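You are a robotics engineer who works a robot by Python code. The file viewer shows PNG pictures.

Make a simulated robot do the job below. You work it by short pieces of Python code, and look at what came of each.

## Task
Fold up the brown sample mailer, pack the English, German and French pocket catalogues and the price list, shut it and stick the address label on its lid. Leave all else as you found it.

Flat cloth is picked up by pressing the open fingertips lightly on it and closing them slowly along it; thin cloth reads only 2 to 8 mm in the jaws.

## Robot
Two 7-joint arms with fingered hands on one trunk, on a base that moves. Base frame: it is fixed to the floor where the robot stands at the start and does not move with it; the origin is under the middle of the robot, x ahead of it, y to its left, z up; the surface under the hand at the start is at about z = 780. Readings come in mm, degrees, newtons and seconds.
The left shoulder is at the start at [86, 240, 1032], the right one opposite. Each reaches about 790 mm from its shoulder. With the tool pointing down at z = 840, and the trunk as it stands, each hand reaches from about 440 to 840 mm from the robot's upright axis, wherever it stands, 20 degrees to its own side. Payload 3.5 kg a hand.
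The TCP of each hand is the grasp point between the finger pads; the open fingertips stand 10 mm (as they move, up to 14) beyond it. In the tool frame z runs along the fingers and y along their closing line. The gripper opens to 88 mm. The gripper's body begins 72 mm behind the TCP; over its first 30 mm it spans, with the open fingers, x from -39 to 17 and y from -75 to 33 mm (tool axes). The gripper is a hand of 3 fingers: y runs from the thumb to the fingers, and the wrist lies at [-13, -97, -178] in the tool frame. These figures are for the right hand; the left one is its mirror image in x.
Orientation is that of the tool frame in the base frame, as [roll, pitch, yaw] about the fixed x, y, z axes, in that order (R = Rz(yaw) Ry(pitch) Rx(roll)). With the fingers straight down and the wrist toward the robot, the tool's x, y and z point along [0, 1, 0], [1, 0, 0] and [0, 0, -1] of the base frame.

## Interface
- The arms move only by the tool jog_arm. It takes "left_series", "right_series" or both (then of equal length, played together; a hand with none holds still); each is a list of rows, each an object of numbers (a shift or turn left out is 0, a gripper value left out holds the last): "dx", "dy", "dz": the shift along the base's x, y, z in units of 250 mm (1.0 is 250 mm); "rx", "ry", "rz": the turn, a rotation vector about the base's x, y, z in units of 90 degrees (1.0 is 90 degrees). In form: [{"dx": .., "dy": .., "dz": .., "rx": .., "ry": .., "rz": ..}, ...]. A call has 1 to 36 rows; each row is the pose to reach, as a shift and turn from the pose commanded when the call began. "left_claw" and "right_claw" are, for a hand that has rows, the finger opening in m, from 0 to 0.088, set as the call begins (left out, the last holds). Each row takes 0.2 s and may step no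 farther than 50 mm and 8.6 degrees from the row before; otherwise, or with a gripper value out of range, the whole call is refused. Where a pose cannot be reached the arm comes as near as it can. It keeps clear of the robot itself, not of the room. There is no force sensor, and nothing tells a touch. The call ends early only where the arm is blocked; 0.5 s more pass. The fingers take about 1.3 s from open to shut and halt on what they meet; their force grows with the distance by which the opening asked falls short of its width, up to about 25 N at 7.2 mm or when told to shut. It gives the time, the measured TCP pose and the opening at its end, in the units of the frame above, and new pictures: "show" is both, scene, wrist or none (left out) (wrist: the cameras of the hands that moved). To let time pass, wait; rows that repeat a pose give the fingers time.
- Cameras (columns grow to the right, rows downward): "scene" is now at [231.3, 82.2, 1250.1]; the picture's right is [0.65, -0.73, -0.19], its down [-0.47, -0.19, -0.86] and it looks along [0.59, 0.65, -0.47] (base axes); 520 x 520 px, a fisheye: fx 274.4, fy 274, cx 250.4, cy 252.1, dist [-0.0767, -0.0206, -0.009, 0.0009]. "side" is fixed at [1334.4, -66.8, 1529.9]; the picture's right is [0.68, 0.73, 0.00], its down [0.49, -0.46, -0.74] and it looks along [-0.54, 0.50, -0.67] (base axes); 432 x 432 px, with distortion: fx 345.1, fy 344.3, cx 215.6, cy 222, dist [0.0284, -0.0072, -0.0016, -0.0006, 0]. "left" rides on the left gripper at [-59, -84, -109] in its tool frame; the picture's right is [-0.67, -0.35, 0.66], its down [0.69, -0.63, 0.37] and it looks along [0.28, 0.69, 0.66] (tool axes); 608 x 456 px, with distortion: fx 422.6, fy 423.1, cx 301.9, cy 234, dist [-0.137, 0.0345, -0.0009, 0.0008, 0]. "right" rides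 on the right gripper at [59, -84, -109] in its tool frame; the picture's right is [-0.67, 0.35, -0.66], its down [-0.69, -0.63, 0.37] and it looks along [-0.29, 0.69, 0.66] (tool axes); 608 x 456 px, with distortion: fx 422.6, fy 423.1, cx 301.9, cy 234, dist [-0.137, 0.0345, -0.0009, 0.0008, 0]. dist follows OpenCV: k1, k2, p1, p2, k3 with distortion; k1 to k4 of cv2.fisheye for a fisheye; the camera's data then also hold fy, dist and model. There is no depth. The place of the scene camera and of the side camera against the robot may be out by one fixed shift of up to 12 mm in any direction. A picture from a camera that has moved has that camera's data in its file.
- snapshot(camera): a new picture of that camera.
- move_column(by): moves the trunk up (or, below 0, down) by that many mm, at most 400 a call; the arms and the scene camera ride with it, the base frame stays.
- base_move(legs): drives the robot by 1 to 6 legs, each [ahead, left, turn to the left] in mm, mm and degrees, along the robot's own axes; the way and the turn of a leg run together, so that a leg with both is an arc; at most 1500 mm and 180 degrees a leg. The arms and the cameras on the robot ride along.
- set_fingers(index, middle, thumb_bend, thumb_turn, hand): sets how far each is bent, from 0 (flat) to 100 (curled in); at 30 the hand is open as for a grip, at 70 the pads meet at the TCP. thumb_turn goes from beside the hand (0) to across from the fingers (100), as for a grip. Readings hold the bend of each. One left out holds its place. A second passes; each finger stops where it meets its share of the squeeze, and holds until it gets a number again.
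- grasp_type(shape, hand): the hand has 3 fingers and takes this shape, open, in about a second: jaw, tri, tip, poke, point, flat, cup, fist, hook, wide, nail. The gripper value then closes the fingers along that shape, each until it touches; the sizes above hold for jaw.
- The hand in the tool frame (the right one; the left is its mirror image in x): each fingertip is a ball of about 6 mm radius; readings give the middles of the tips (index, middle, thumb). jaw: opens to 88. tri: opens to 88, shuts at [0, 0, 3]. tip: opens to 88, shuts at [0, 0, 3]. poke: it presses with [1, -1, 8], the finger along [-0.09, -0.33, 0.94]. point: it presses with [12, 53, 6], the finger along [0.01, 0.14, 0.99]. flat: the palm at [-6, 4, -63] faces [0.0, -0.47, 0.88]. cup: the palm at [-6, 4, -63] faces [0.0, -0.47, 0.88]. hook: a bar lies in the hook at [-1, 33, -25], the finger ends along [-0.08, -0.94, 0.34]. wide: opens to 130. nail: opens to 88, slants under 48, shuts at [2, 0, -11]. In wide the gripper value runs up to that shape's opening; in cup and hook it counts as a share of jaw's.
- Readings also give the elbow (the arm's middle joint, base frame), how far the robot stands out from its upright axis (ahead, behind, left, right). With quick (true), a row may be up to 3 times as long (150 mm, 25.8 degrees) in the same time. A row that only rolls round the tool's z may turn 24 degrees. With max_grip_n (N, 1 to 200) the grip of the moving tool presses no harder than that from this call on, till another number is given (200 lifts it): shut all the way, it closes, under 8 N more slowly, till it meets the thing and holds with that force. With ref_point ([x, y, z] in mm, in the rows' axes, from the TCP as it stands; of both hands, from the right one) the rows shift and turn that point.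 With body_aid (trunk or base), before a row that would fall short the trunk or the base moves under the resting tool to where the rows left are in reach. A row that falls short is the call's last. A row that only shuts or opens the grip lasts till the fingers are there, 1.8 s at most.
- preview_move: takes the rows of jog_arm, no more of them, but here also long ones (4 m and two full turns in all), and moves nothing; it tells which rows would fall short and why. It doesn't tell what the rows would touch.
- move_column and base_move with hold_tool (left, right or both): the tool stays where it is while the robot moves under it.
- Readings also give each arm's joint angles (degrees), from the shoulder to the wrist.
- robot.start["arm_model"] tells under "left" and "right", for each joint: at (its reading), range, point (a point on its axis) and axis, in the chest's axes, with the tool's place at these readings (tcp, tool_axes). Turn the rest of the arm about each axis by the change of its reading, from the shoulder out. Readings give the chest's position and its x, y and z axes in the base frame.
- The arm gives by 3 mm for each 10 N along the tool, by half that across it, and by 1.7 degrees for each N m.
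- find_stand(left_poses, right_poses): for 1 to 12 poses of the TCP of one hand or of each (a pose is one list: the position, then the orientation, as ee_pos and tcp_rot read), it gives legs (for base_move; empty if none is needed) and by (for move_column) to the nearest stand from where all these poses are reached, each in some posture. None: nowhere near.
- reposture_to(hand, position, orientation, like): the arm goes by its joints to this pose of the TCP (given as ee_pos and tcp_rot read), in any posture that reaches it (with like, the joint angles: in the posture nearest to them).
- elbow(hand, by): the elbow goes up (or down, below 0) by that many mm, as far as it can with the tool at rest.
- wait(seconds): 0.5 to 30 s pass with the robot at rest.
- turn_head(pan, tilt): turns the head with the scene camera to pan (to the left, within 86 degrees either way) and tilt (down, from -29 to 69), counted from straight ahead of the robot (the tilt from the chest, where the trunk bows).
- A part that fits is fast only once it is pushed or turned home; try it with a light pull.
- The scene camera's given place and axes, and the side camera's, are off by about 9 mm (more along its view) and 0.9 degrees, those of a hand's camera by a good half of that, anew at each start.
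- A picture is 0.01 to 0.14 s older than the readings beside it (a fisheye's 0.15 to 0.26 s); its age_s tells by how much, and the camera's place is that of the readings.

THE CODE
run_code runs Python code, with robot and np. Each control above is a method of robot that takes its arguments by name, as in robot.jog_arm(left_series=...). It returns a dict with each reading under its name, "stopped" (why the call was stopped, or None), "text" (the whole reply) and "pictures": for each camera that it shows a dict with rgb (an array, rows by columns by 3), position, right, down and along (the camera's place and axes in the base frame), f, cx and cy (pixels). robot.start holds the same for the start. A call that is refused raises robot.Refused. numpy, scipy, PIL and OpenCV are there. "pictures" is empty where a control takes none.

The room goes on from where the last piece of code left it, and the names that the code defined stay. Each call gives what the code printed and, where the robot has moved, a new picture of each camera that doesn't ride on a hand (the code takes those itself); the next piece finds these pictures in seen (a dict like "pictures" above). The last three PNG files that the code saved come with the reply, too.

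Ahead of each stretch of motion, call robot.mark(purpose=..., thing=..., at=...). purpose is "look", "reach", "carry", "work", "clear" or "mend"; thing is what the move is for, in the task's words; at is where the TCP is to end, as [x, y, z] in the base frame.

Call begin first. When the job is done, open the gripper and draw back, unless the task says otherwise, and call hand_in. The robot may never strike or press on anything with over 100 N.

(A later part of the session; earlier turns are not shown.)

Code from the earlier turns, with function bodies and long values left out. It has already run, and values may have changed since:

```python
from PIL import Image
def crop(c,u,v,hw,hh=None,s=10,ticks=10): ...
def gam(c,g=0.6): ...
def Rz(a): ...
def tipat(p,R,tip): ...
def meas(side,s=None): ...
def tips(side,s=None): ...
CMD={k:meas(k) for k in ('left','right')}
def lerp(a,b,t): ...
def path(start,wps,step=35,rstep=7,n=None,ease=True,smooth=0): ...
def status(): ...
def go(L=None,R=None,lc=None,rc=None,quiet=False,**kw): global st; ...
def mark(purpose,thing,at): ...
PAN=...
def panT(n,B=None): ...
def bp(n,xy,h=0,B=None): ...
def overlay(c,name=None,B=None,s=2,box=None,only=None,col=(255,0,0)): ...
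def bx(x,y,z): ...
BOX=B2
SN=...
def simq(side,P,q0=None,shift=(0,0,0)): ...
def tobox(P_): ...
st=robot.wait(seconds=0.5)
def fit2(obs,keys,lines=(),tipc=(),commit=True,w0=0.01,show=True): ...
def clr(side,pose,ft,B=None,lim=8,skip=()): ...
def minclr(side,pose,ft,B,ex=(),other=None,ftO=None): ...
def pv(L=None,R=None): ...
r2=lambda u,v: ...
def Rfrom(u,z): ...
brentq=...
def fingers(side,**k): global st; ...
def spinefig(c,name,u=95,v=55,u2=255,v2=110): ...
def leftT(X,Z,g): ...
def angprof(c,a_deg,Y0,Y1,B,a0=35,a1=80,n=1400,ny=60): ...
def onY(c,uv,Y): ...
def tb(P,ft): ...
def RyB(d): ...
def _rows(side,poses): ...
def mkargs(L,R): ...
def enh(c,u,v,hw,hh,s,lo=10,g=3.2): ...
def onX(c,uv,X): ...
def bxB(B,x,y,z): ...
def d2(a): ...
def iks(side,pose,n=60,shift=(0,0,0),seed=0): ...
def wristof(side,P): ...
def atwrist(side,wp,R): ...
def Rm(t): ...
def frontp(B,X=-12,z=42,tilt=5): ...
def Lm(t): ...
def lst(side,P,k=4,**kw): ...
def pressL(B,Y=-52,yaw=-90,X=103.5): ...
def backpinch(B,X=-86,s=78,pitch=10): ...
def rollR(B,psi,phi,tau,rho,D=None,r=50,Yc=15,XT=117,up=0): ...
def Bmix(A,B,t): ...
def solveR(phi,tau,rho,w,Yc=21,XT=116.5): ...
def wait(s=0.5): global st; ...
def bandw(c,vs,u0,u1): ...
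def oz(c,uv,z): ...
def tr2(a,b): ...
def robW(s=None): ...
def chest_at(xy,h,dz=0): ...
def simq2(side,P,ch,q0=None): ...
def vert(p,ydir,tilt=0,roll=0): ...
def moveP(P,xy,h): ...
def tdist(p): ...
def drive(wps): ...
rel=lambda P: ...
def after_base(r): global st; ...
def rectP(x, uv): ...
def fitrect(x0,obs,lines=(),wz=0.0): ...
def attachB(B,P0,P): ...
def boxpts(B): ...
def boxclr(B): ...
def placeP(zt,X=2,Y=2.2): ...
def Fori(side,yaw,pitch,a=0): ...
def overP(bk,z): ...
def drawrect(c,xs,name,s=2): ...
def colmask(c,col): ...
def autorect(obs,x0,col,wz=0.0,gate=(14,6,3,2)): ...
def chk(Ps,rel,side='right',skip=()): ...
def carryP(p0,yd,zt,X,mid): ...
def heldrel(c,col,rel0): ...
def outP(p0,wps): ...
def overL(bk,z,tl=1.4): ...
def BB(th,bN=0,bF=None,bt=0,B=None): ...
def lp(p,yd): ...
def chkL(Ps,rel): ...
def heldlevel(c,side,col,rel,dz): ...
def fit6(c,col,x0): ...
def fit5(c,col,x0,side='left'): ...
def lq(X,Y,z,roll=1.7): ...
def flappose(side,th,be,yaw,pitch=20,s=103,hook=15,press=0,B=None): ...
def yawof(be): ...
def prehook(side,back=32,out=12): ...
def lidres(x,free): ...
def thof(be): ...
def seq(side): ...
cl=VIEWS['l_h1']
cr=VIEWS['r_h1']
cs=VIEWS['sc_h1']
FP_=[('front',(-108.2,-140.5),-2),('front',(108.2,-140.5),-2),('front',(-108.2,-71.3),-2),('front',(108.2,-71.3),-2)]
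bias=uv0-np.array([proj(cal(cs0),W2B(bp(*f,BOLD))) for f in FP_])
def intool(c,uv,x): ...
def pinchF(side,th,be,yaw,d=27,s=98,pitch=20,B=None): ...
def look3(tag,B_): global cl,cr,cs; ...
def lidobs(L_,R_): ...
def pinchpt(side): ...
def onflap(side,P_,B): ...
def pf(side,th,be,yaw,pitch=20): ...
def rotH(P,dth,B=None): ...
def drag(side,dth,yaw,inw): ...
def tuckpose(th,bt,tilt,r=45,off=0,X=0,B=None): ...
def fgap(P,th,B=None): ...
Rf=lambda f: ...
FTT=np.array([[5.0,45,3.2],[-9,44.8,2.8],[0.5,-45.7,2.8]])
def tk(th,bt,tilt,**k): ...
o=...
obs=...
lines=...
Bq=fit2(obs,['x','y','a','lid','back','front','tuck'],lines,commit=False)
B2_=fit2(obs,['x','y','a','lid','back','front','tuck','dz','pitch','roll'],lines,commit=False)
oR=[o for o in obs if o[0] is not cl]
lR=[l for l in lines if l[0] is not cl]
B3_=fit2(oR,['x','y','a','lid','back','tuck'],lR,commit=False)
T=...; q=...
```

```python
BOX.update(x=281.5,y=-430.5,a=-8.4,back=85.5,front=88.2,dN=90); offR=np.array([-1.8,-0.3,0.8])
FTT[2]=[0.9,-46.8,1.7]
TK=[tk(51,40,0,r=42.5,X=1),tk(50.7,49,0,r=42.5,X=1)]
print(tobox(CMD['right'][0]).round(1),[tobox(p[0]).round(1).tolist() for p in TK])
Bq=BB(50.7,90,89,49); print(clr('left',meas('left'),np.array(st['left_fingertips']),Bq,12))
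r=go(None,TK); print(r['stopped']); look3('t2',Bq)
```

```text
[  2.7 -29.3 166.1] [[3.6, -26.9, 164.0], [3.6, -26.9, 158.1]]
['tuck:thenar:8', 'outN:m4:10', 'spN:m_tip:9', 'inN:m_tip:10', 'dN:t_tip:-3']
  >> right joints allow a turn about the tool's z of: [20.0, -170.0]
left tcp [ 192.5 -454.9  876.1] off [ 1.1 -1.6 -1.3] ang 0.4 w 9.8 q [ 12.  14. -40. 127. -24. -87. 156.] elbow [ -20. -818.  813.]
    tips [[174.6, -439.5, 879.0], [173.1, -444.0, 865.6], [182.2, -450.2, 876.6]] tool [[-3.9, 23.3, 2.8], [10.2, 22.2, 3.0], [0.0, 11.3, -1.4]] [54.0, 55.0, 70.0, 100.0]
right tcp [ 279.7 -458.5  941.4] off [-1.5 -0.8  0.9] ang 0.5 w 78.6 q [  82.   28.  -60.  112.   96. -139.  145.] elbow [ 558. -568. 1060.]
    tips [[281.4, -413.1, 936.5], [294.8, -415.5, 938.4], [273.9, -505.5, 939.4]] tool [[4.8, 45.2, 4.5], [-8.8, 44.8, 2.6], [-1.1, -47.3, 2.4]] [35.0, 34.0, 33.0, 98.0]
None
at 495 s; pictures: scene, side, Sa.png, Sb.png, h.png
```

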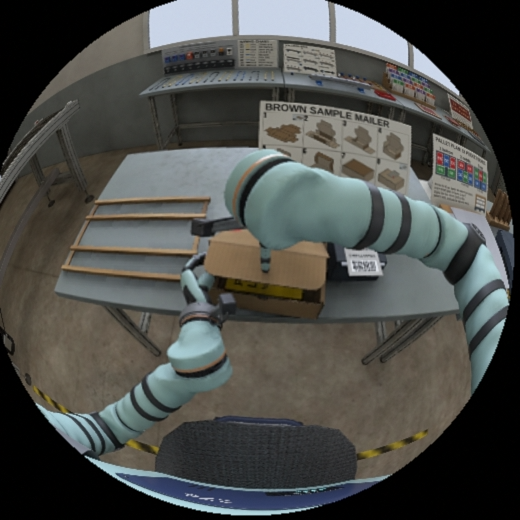

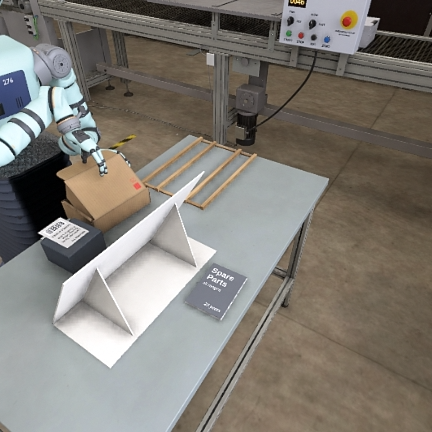

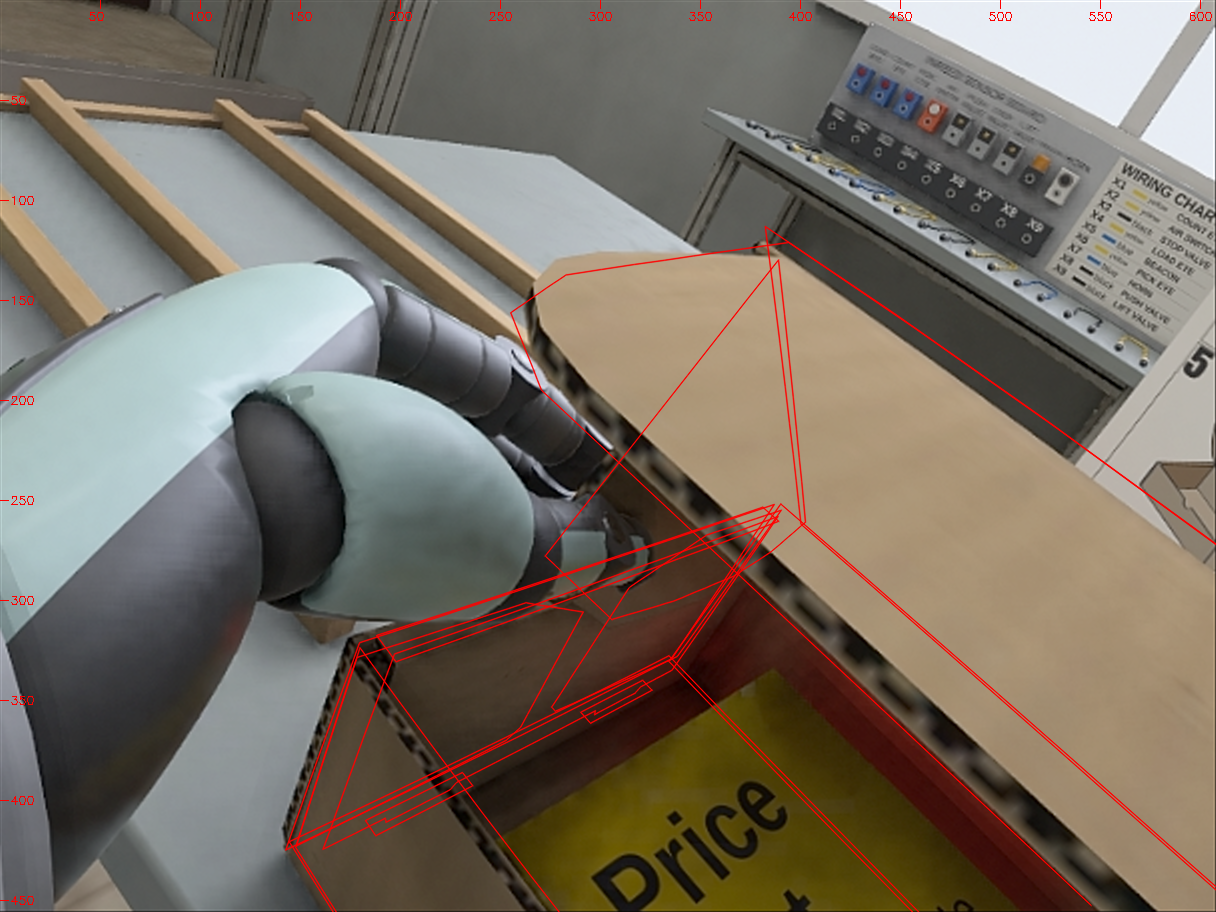

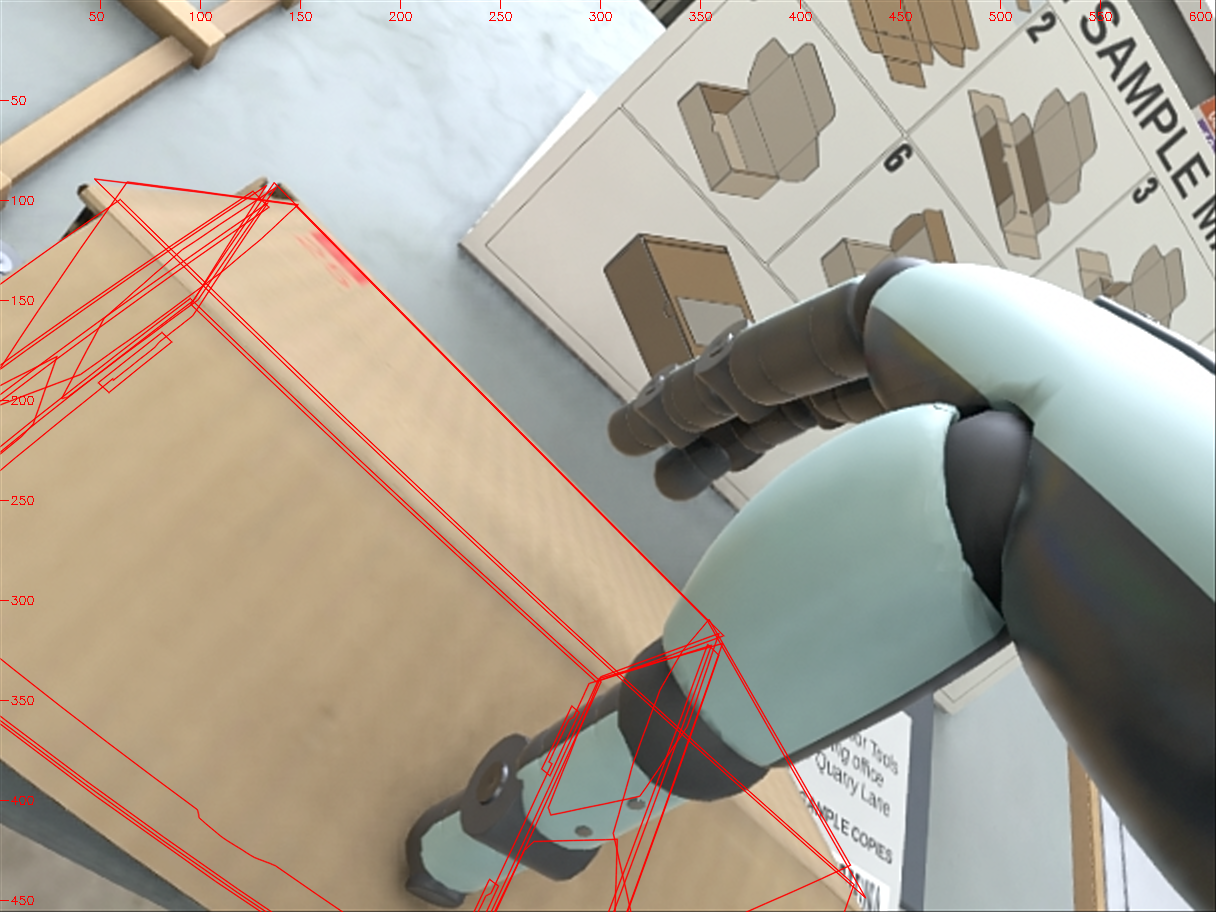

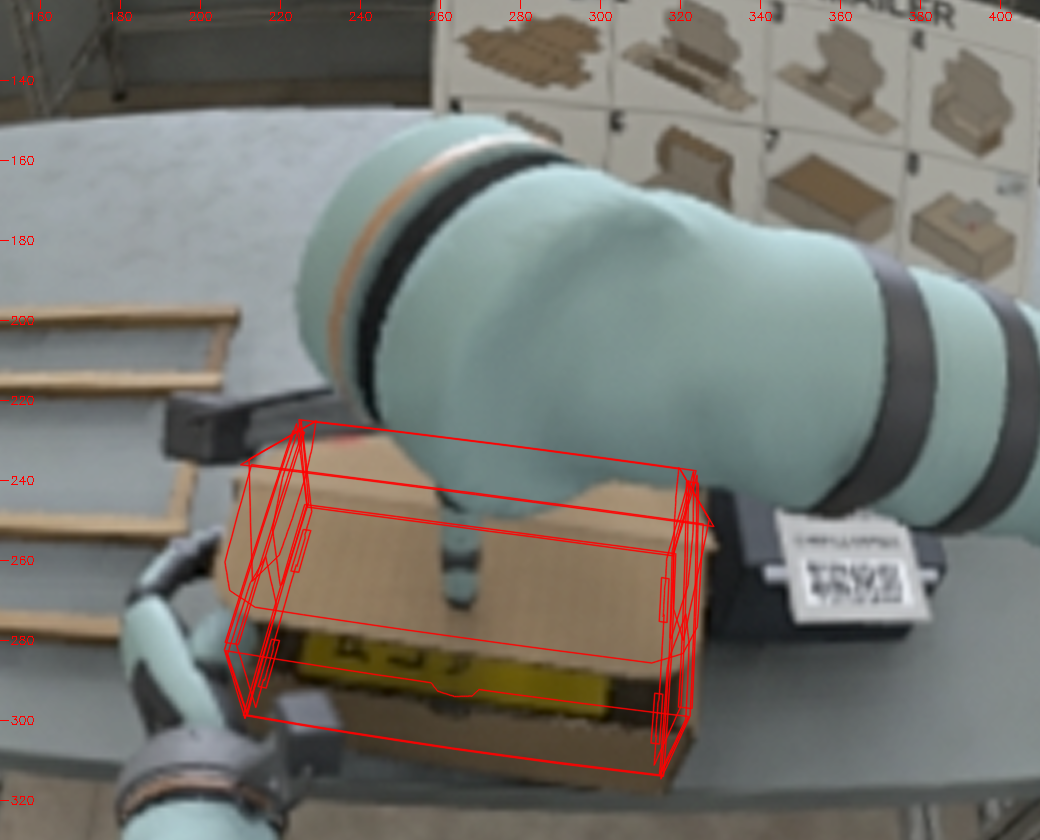

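```python
mark('clear',"mailer's dust flap",bx(-175,-95,110))
p0=CMD['left']; pe=(p0[0]+Rz(BOX['a'])@[-2,-5,-1],p0[1])
r=go([p0,p0,pe],None,lc=48); print(r['stopped']); Bq=BB(52.5,89,89,44); look3('t3',Bq)
```

```text
>> left joints allow a turn about the tool's z of: [280.0, -30.0]
left tcp [ 191.1 -456.9  876.4] off [ 2.4  1.  -0. ] ang 0.4 w 48.9 q [ 10.  13. -39. 128. -24. -85. 154.] elbow [ -18. -830.  812.]
    tips [[168.3, -437.4, 880.6], [165.3, -441.2, 867.4], [219.4, -470.7, 875.1]] tool [[-5.4, 29.6, 3.3], [8.6, 30.1, 3.3], [0.1, -31.4, 3.0]] [48.0, 48.0, 48.0, 100.0]
right tcp [ 281.5 -459.3  941.1] off [ 0.4 -1.6  0.6] ang 0.3 w 77.2 q [  82.   28.  -60.  112.   95. -139.  144.] elbow [ 561. -568. 1059.]
    tips [[283.1, -413.9, 936.6], [296.5, -416.2, 938.5], [275.3, -504.0, 938.4]] tool [[4.8, 45.2, 4.5], [-8.8, 44.8, 2.6], [-0.1, -45.2, 2.7]] [35.0, 34.0, 35.0, 98.0]
None
at 497 s; pictures: scene, side, Sa.png, Sb.png, h.png
```

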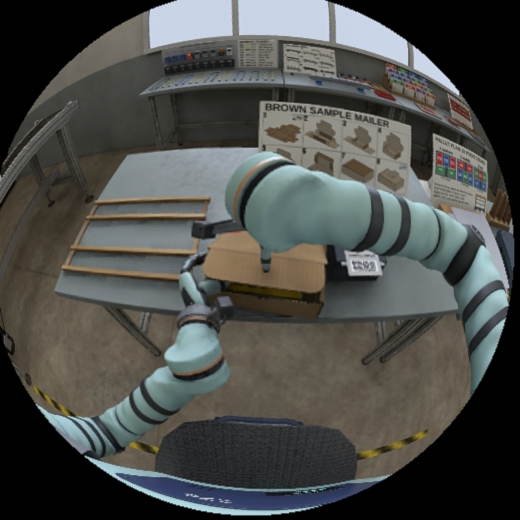

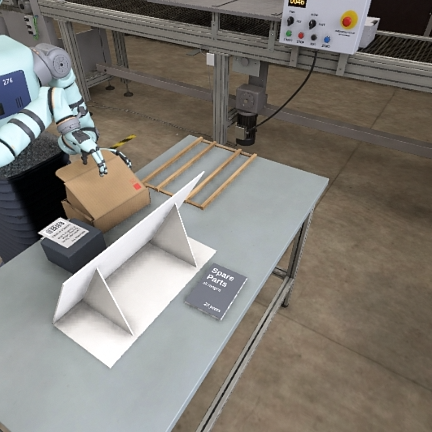

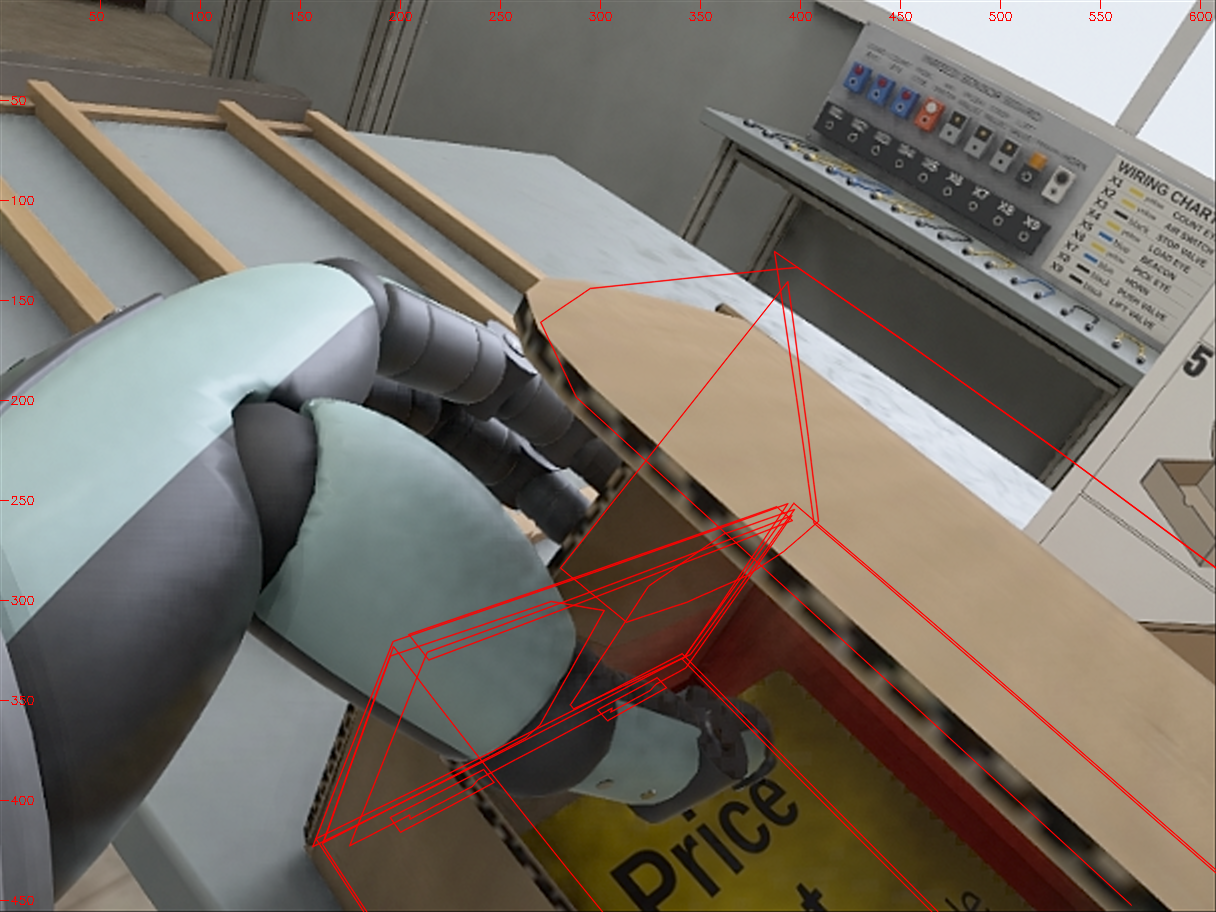

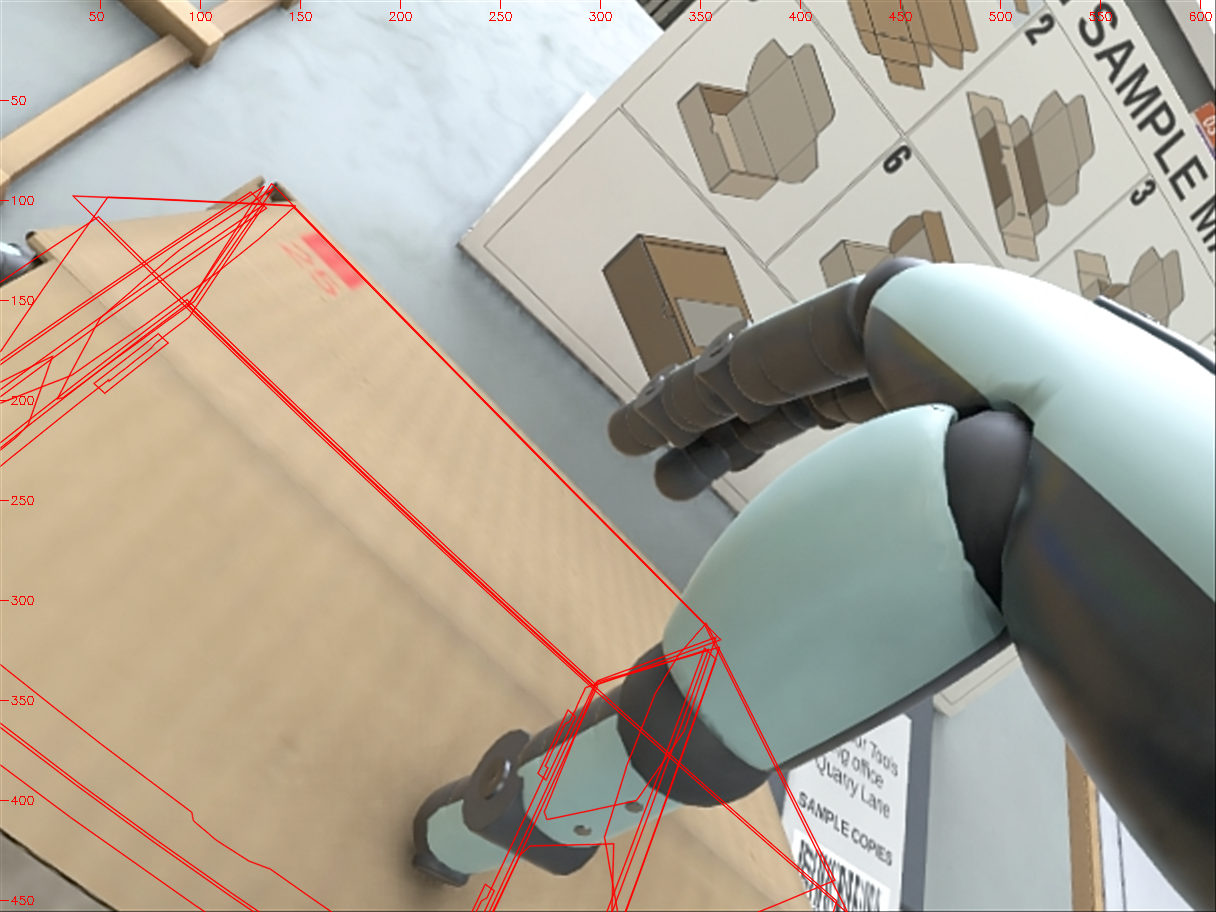

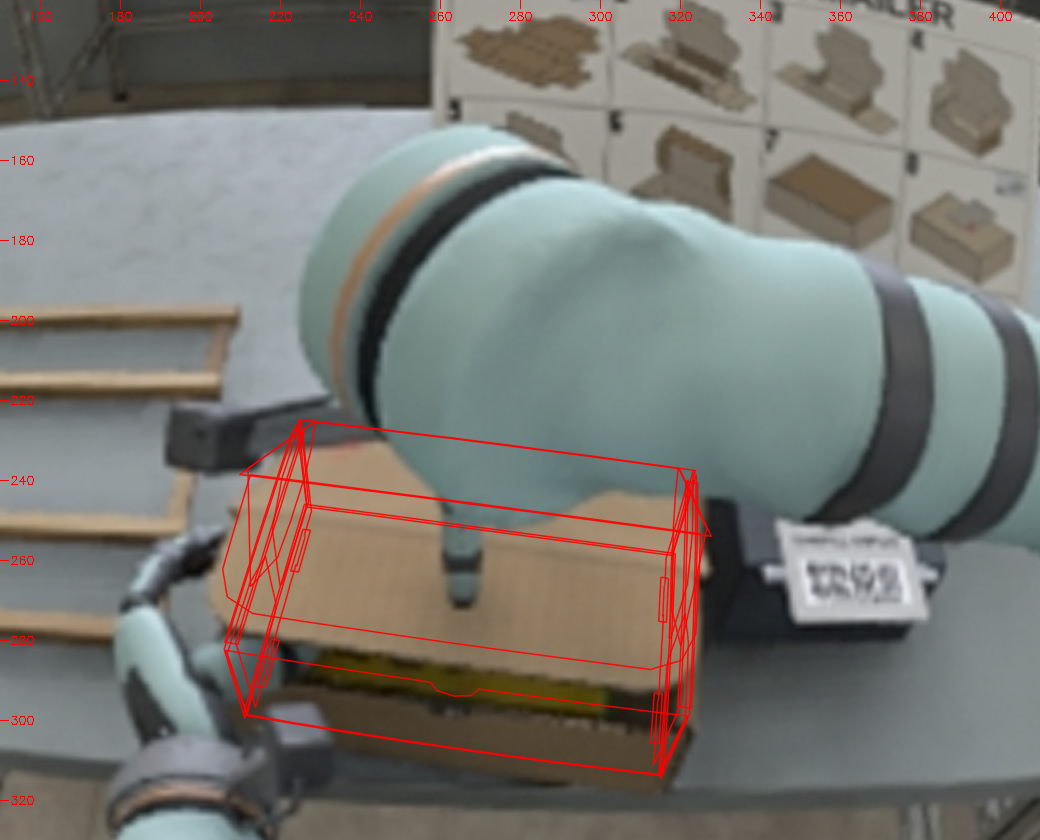

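```python
o=np.hstack([crop(gam(cl,.6),360,160,45,45,5,ticks=20),crop(gam(cr,.9),45,125,45,45,5,ticks=20),crop(gam(cr,.9),135,115,45,45,5,ticks=20)]); 
o2=np.hstack([crop(gam(cl,.45),185,395,45,45,5,ticks=20),crop(gam(cl,.45),295,270,45,45,5,ticks=20),crop(gam(cr,.9),45,411,45,45,5,ticks=20)]);Image.fromarray(np.vstack([o,o2])).save('Sa.png')
Image.fromarray(crop(gam(cs,.6),265,275,75,55,8,ticks=10)).save('h.png')
```

```text
at 497 s; pictures: Sa.png, h.png
```

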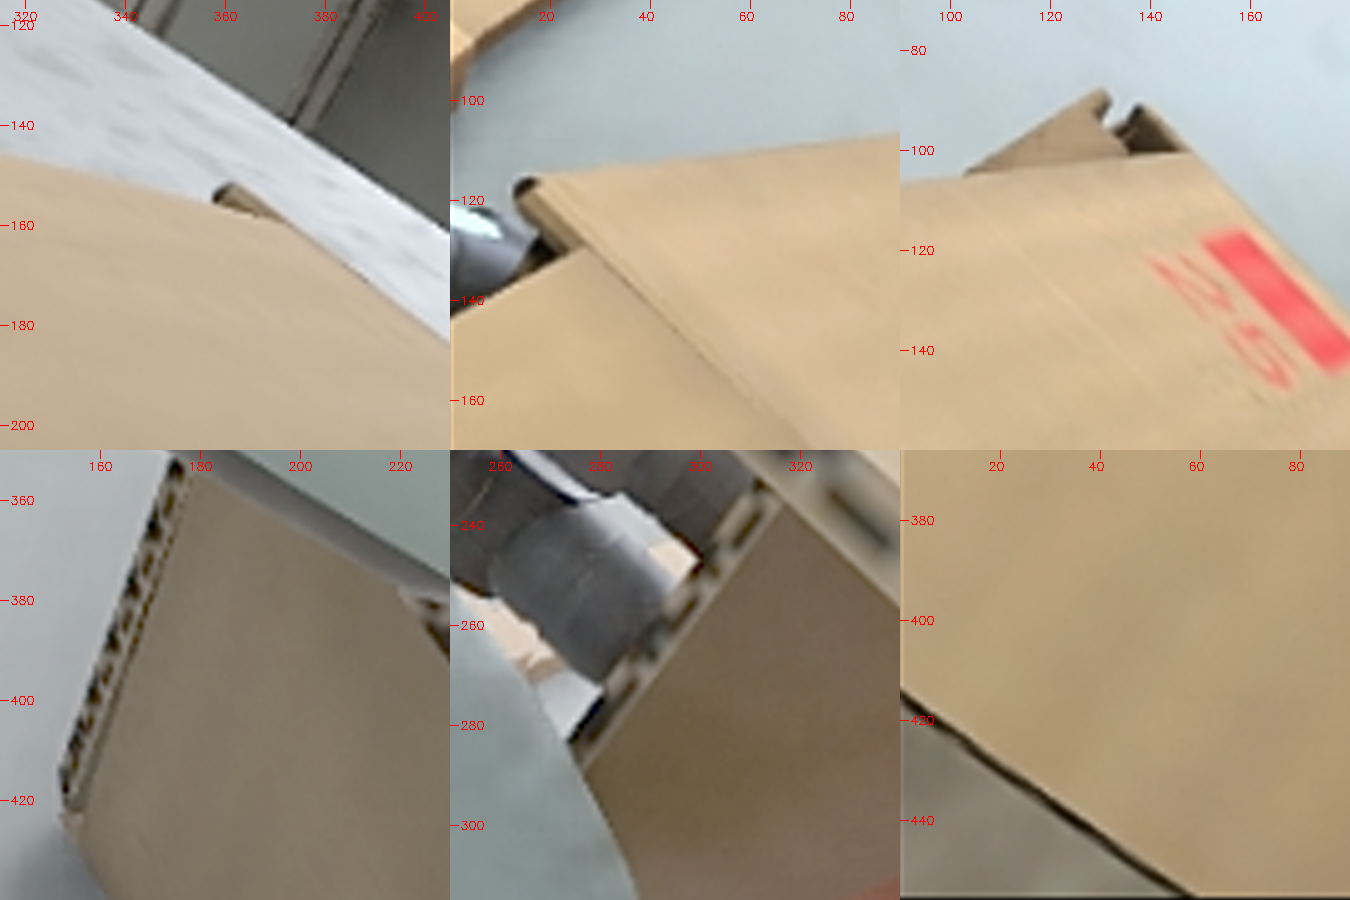

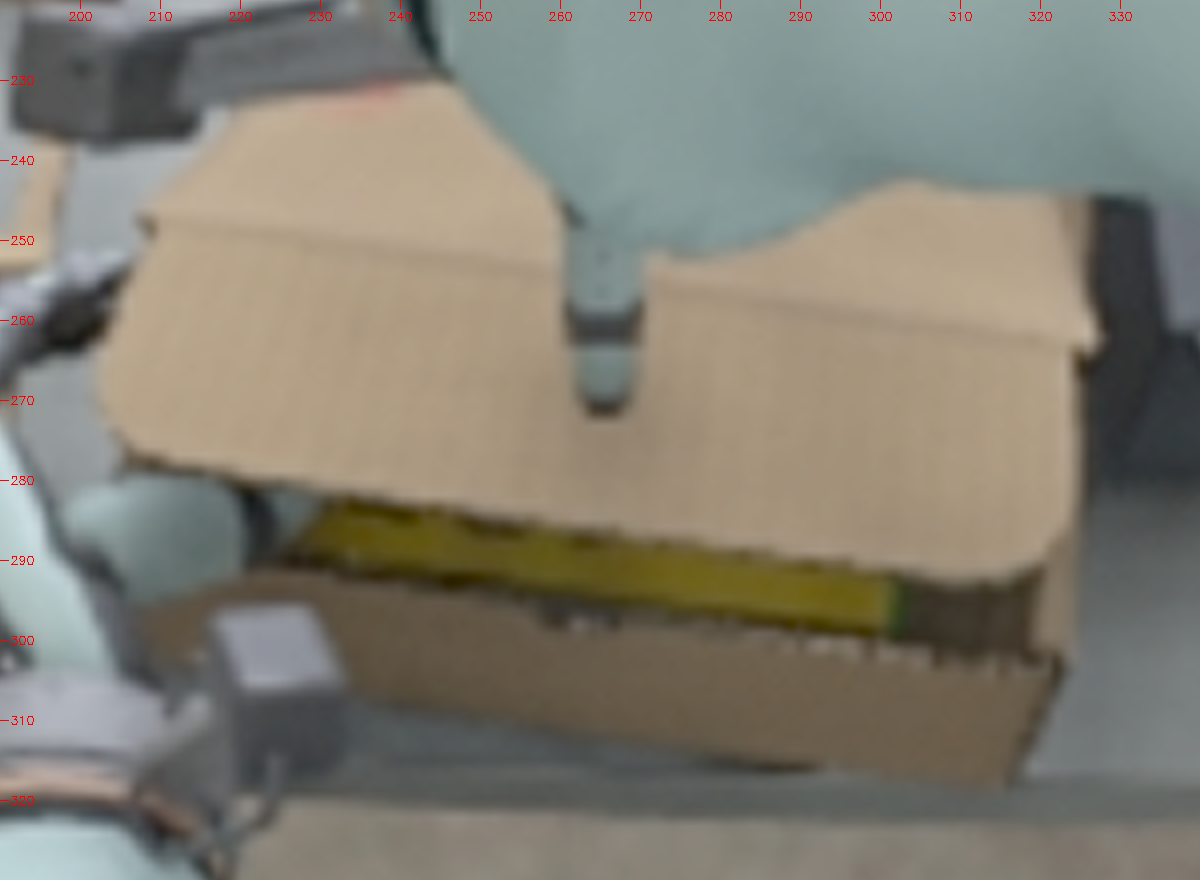

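```python
obs=[(cl,('lid',(-99.5,280.8),-2),(361,151.5)),(cl,('outN',(-109.7,-72.5),-2),(152.5,422)),
      (cr,('lid',(-99.5,141.3),-2),(147.5,100.5)),(cr,('lid',(-99.5,280.8),-2),(18,115.5)),(cr,('outN',(-180.2,72.5),-2),(130.5,87.5)),
      (cs,FP_[1],np.array((323,303))-bias[1]),(cs,FP_[3],np.array((316.3,317.8))-bias[3])]
lines=[(cl,('front',(-108,-140.5),(-20,-140.5),0),(288,455)),(cr,('lid',(-99,141.3),(99,141.3),-2),(330,294)),(cr,('lid',(-99,280.8),(99,280.8),-2),(270,352)),
       (cr,('tuck',(-80,344.5),(80,344.5),-2),(0,413)),(cr,('tuck',(-80,344.5),(80,344.5),-2),(59,455)),(cr,('tuck',(-95,281),(-95,325),-2),(0,143.5)),
       (cl,('tuck',(-80,344.5),(80,344.5),-2),(400,283)),(cl,('tuck',(-80,344.5),(80,344.5),-2),(600,452)),(cl,('dN',(-99.5,273.5),(-160,252.3),0),(277,288)),(cl,('dN',(-99.5,273.5),(-160,252.3),0),(317,237)),(cl,('outN',(-110,-72.5),(-180,-72.5),-2),(173,351))]
BOX.update(lid=62,tuck=25)
for keys in (['x','y','a','lid','back','front','tuck','dN'],['x','y','a','lid','back','front','tuck','dN','dz','roll']):
    B_=fit2(obs,keys,lines,commit=False); print('theta',B_['back']+B_['lid']-90)
    T=panT('tuck',B_); q=(tips('right')[2]-T[:3,3])@T[:3,:3]; print('thumb on tuck X,r,h',q[0].round(1),(q[1]-280.8).round(1),q[2].round(1), 'crease',bp('lid',(0,280.8),-1,B_).round(1))
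    if len(keys)==8: Bq=B_
print(clr('left',meas('left'),np.array(st['left_fingertips']),Bq,15),tobox(tips('left')).round())
```

```text
{'x': 280.4, 'y': -431.9, 'a': -8.6, 'lid': 64.4, 'back': 83.3, 'front': 86.6, 'tuck': 25.6, 'dN': 89.0} resid [[3.0, -3.5], [-2.0, -3.4], [1.3, -1.5], [-1.4, 3.1], [-2.7, 2.6], [-1.8, 2.1], [-1.5, 0.5]] [0.4, 6.2, -1.6, -0.0, 0.4, 0.7, 4.2, -3.5, 1.0, -1.7, -2.3]
theta 57.656479392110725
thumb on tuck X,r,h 5.7 35.0 -9.8 crease [ 274.6 -469.8  925.5]
{'x': 280.3, 'y': -430.3, 'a': -8.7, 'lid': 61.8, 'back': 84.3, 'front': 88.4, 'tuck': 25.9, 'dN': 89.6, 'dz': -3.0, 'roll': 0.9} resid [[2.0, -3.0], [-0.6, -1.2], [-0.5, 0.2], [-1.9, 2.6], [-3.3, 3.8], [-2.4, 1.9], [-2.1, 0.7]] [0.4, 3.7, -2.1, 0.9, 1.1, -0.2, 4.2, -3.8, 1.1, -1.8, -3.3]
theta 56.165725200157254
thumb on tuck X,r,h 6.2 35.2 -10.0 crease [ 274.3 -469.7  925.1]
['tuck:thenar:11', 'efN:m_tip:14', 'outN:m_tip:10', 'spN:m_tip:9', 'inN:m_tip:12', 'dN:i_tip:3'] [[-111.  -23.   98.]
 [-113.  -28.   85.]
 [ -56.  -49.   93.]]
at 497 s; pictures: none, as the robot has not moved
```

```python
BOX.update(x=280.4,y=-431.3,a=-8.6,back=84,lid=63.2,front=88,tuck=25.7,dN=89,dF=89)
ftp=np.array([[-4.6,21.5,3.2],[9,21,3.1],[-0.5,9.5,-1]]); PINL=np.array([0,15,1.]); ft48=np.array(st['left_fingertips'])
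def lpin(th,yaw,pitch,d=42,s=102,dy=0):
    Bq=BB(th,89,89); return tipat(bp('dN',(-99.5-d,141.3+s),-1,Bq),Fori('left',yaw,pitch,BOX['a']),PINL+[0,dy,0])
nt=[(n,SN) for n in PAN if n!='tuck']
for pitch in (20,8,0,-6):
  for yaw in (66,):
    P57=lpin(57.2,yaw,pitch); P47=lpin(47,yaw,pitch)
    print(pitch,yaw,tobox(P57[0]).round(),'at57',minclr('left',P57,ft48,BOX,ex=[('dN',SN)]),minclr('left',P57,ftp,BOX,ex=[('dN',SN)]),'tuck clr',[(bt,minclr('left',P47,ftp,BB(47,89,89,bt),ex=nt)[0],minclr('left',P47,ft48,BB(47,89,89,bt),ex=nt)[0]) for bt in (60,70,75,80,90)])
    print('    ',pv([P57,P47],None),simq('left',[lerp(CMD['left'],P57,.5),P57,P47])[-1][0].round())
```

```text
20 66 [-87. -37.  89.] at57 (4.8, 'spN:m_tip') (3.4, 'spN:m_tip') tuck clr [(60, 0.3, 0.3), (70, -4.8, -6.7), (75, -6.7, -8.1), (80, -6.3, -6.5), (90, -8.1, -3.7)]
     every row is in reach [ 12.  14. -37. 129. -19. -86. 152.]
8 66 [-87. -37.  89.] at57 (4.5, 'spN:m_tip') (2.0, 'spN:m4') tuck clr [(60, 12.3, 12.3), (70, 5.5, 3.4), (75, 2.6, 0.5), (80, 1.3, -0.3), (90, -1.9, -1.4)]
     every row is in reach [ 10.  17. -39. 125. -35. -73. 165.]
0 66 [-87. -37.  89.] at57 (4.5, 'spN:m_tip') (0.4, 'spN:m4') tuck clr [(60, 20.4, 19.3), (70, 12.2, 10.0), (75, 8.9, 6.7), (80, 6.7, 4.8), (90, 2.4, 2.1)]
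     every row is in reach [  0.   5. -31. 120. -55. -49. 164.]
-6 66 [-87. -37.  88.] at57 (4.7, 'spN:m_tip') (-0.6, 'spN:m4') tuck clr [(60, 26.0, 24.4), (70, 17.2, 15.0), (75, 13.5, 11.3), (80, 10.9, 8.8), (90, 5.7, 4.1)]
     every row is in reach [-11. -19. -17. 116. -86. -14. 163.]
at 497 s; pictures: scene, side
```

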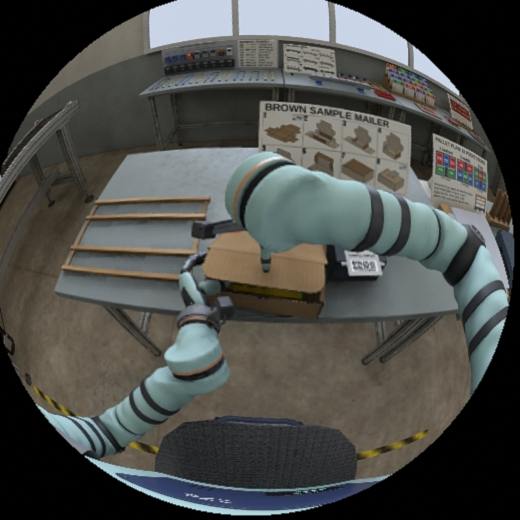

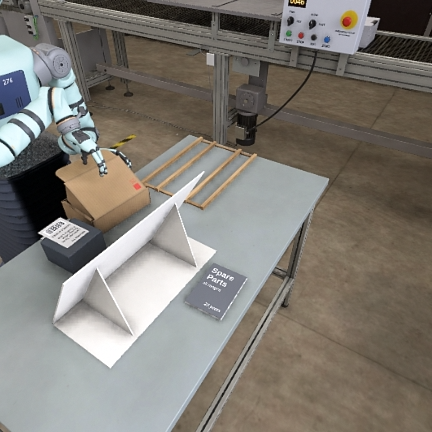

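```python
P57=lpin(57.2,64,5,d=39.5,s=102); print(tobox(CMD['left'][0]).round(1),tobox(P57[0]).round(1))
PP_=path(CMD['left'],[(*P57,10)],rstep=5.5,ease=False); PP_+=[PP_[-1]]*5
for p in PP_[:4]: print(minclr('left',p,ft48,BOX),minclr('left',p,ftp,BOX,ex=[('dN',SN)]))
t=pv(PP_,None); print(t)
if 'every row' in t:
    mark('mend',"mailer's dust flap",P57[0])
    r=go(PP_,None,lc=0,max_grip_n=20); print(r['stopped'])
    if r['left_gripper_width']>14: wait(0.8); status()
    look3('t4',BOX)
```

```text
[-86.7 -40.   94. ] [-87.1 -36.   90.8]
(5.1, 'dN:i_tip') (7.0, 'spN:m4')
(5.1, 'dN:i_tip') (5.1, 'spN:m4')
(5.1, 'dN:i_tip') (3.3, 'spN:m4')
(5.1, 'dN:i_tip') (3.3, 'spN:m4')
every row is in reach
  >> left joints allow a turn about the tool's z of: [250.0, -50.0]
left tcp [ 190.  -455.8  873.8] off [ 1.2 -1.9  0.6] ang 0.3 w 19.3 q [  3.  13. -36. 122. -47. -59. 165.] elbow [ -22. -865.  813.]
    tips [[172.1, -439.1, 878.6], [172.9, -441.7, 864.1], [198.6, -457.4, 874.5]] tool [[-5.0, 24.2, 3.2], [9.6, 22.1, 2.8], [-1.0, -8.0, 3.4]] [54.0, 55.0, 69.0, 100.0]
right tcp [ 281.2 -459.2  940.8] off [ 0.1 -1.5  0.3] ang 0.4 w 76.4 q [  82.   28.  -60.  112.   96. -139.  145.] elbow [ 558. -567. 1057.]
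    tips [[283.3, -413.8, 936.1], [296.7, -416.2, 938.0], [274.2, -503.9, 938.9]] tool [[4.8, 45.2, 4.5], [-8.8, 44.8, 2.6], [0.2, -45.3, 2.1]] [35.0, 34.0, 36.0, 98.0]
None
left tcp [ 189.  -453.5  872.7] off [ 0.1  0.4 -0.5] ang 0.6 w 15.8 q [  3.  13. -36. 122. -47. -59. 165.] elbow [ -19. -866.  814.]
    tips [[176.1, -442.1, 877.5], [175.0, -441.9, 862.3], [185.3, -451.6, 874.7]] tool [[-4.9, 17.1, 1.8], [10.3, 18.0, 2.6], [-1.9, 4.1, -0.7]] [61.0, 60.0, 76.0, 100.0]
right tcp [ 280.1 -457.4  940.4] off [-1.1  0.3 -0.1] ang 0.4 w 76.4 q [  82.   28.  -60.  112.   96. -139.  145.] elbow [ 558. -567. 1057.]
    tips [[282.2, -412.0, 935.7], [295.6, -414.4, 937.6], [273.1, -500.1, 937.3]] tool [[4.8, 45.2, 4.5], [-8.8, 44.8, 2.6], [0.5, -43.3, 3.3]] [35.0, 34.0, 36.0, 98.0]
at 500 s; pictures: scene, side, Sa.png, Sb.png, h.png
```

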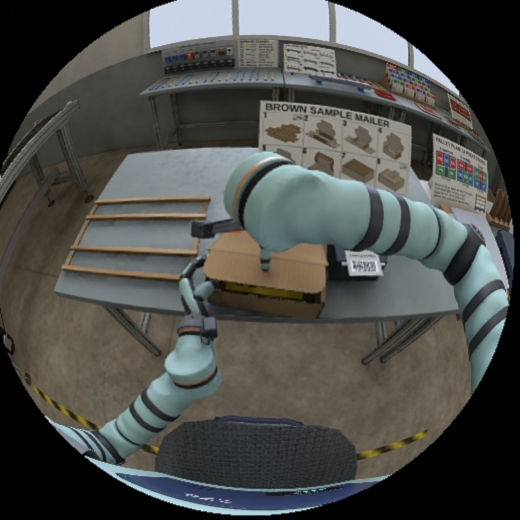

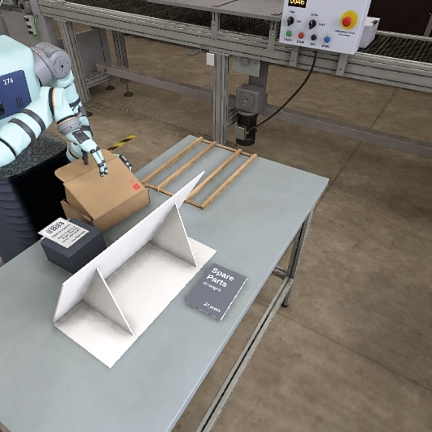

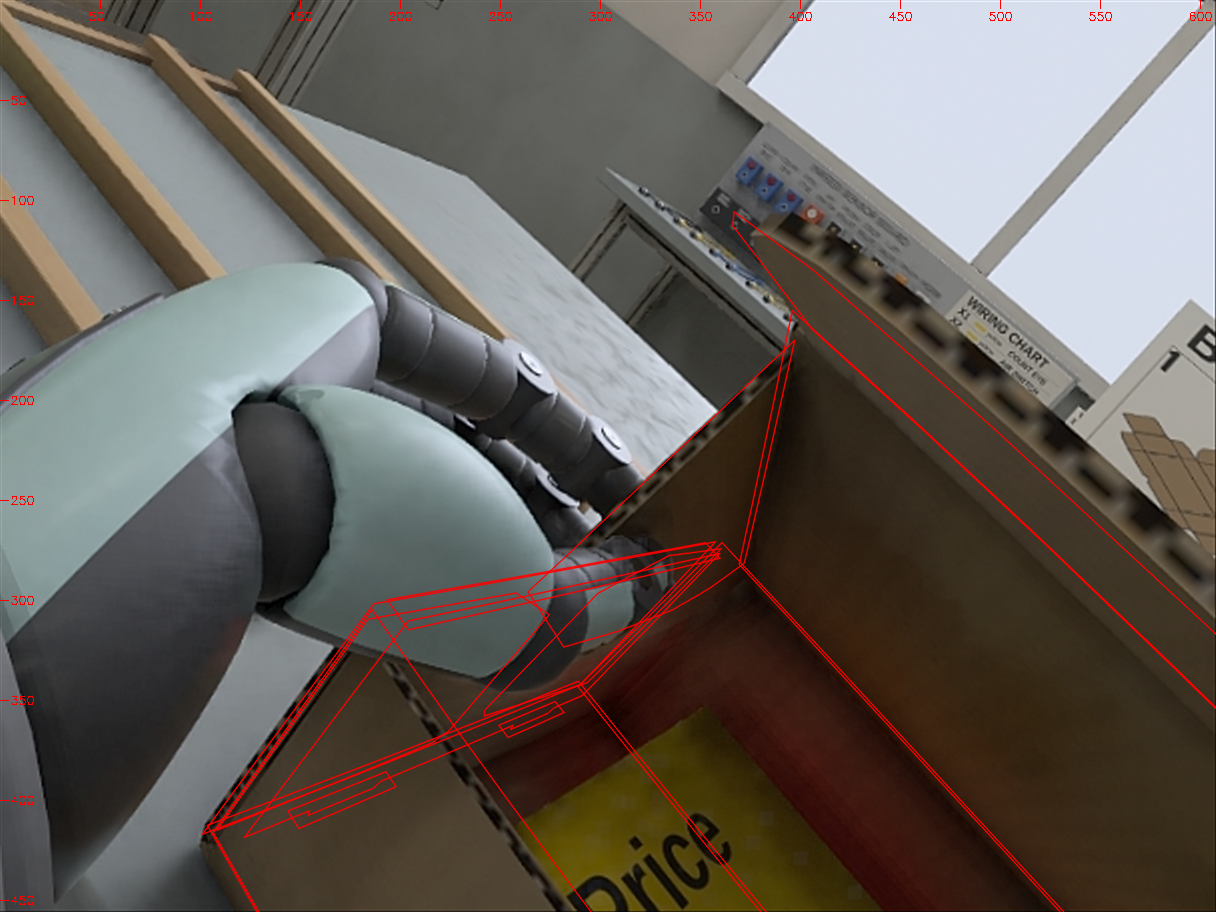

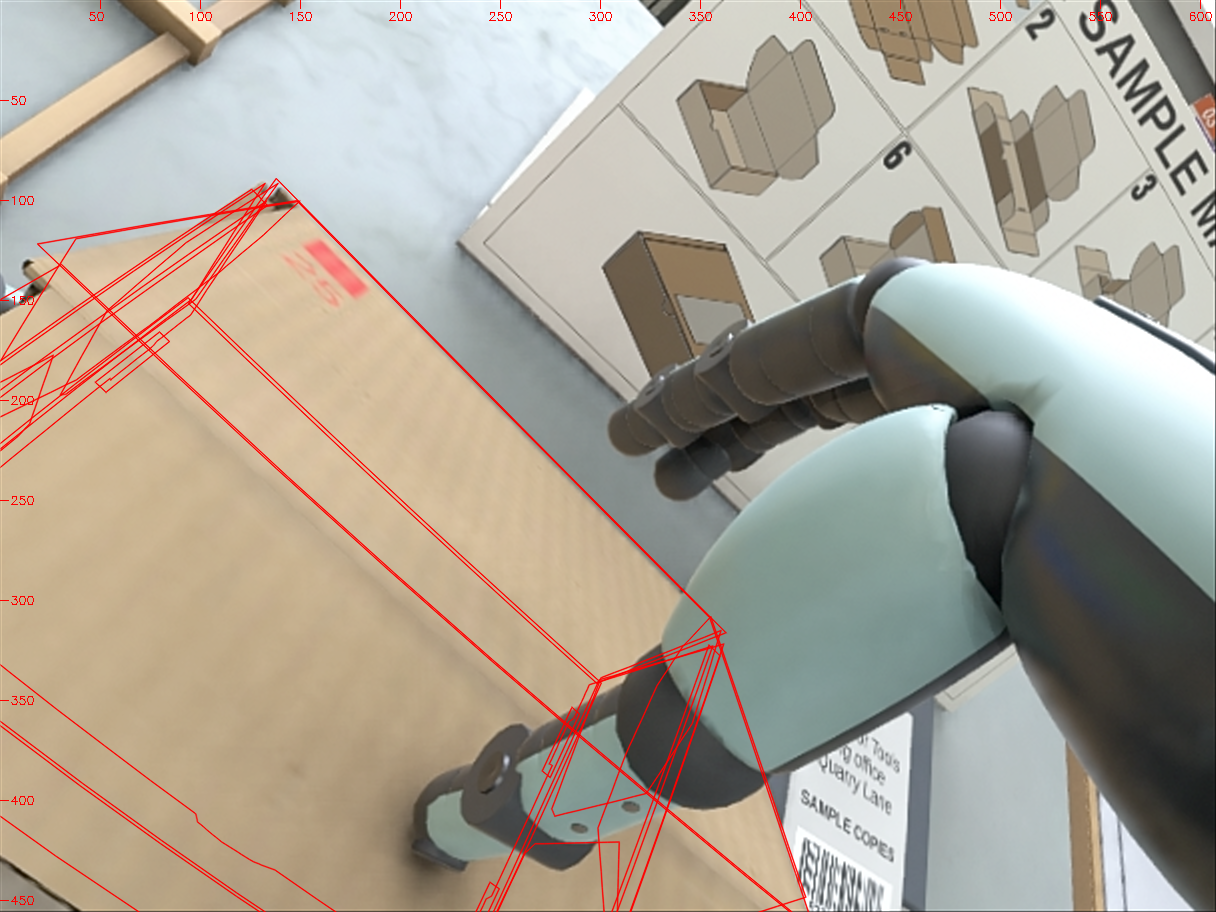

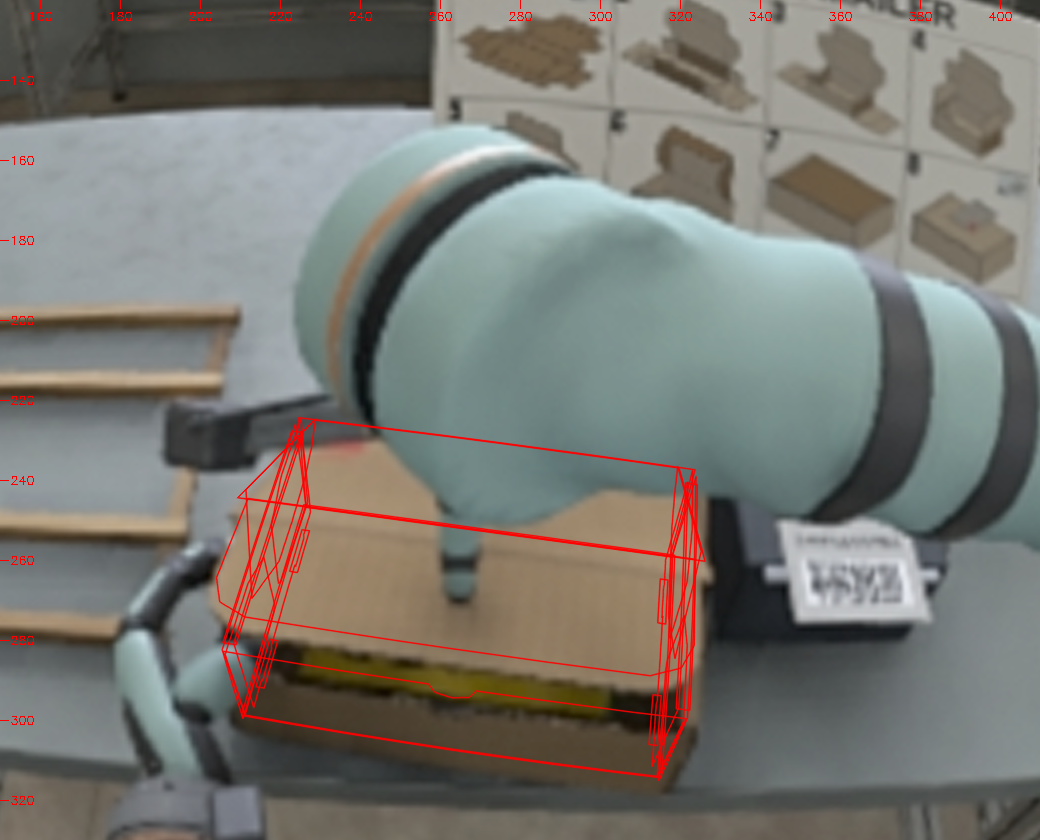

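```python
BOX.update(x=282.3,y=-431.8)
PINL=np.array([-1.9,11,0.8]); pl0=CMD['left'][0]+CMD['left'][1]@PINL; print(onflap('left',pl0,BOX).round(1))
FTT=np.array([[5.0,50.5,2.2],[-9,51,2.5],[0.3,-51,0.8]]); offR=np.array([-1,0,0.2])
UL=[tipat(rotH(pl0,d),CMD['left'][1],PINL) for d in (0,-2,-6,-9.5,-10.5,-10.5)]
UR=[tk(57,14,0,r=41),tk(55.3,5,0,r=45),tk(51.3,2,0,r=50),tk(48,1,0,r=54),tk(47,3,0,r=55),tk(47,3,0,r=55)]
print(tobox(CMD['right'][0]).round(),[tobox(p[0]).round().tolist() for p in UR])
for r_ in (50,47,44):
    th,bt=62,104; tl=brentq(lambda t:fgap(tuckpose(th,bt,t,r=r_),th)[0],-60,40); P=tuckpose(th,bt,tl,r=r_); print(r_,round(tl,1),clr('right',P,FTT,BB(th,89,89,bt),6),minclr('right',P,FTT,BB(th,89,89,bt),ex=[('lid',('i_','m_','i4','m4')),('tuck',('t_tip','t3'))]))
t=pv(UL,UR); print(t)
if 'every row' in t:
    mark('mend',"mailer's lid",UR[-1][0])
    r=go(UL,UR,rc=90,max_grip_n=22); print(r['stopped']); look3('t5',BB(47,89,89,3))
```

```text
[ 38.7 104.4   1.6]
[  3. -26. 158.] [[1.0, -24.0, 165.0], [1.0, -20.0, 177.0], [1.0, -15.0, 192.0], [1.0, -10.0, 203.0], [1.0, -10.0, 205.0], [1.0, -10.0, 205.0]]
50 7.1 ['lid:t1:-4', 'tuck:t1:-5'] (-5.3, 'tuck:t1')
47 5.2 ['lid:t1:-5', 'tuck:t1:-6'] (-6.0, 'tuck:t1')
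44 3.3 ['lid:t1:-5', 'tuck:t1:-5'] (-5.2, 'tuck:t1')
every row is in reach
  >> left joints allow a turn about the tool's z of: [250.0, -40.0]
  >> right joints allow a turn about the tool's z of: [60.0, -150.0]
left tcp [ 189.7 -447.9  891.1] off [-0.1 -0.2 -1.5] ang 0.6 w 12.9 q [  5.  12. -35. 124. -42. -61. 160.] elbow [ -14. -857.  813.]
    tips [[178.3, -437.3, 895.7], [176.6, -437.7, 881.7], [186.0, -446.9, 893.7]] tool [[-4.7, 15.5, 2.0], [9.3, 16.6, 2.0], [-2.5, 3.7, -1.5]] [62.0, 61.0, 73.0, 100.0]
right tcp [ 281.5 -442.5  987.6] off [-0.6 -1.  -0.1] ang 0.1 w 88.9 q [  90.   30.  -59.  109.  102. -137.  142.] elbow [ 558. -557. 1102.]
    tips [[284.4, -391.7, 985.6], [298.2, -392.9, 984.0], [274.7, -492.7, 986.3]] tool [[4.8, 50.7, 1.9], [-9.0, 51.6, 3.5], [-0.9, -50.6, 1.4]] [30.0, 29.0, 30.0, 97.0]
None
at 502 s; pictures: scene, side, Sa.png, Sb.png, h.png
```

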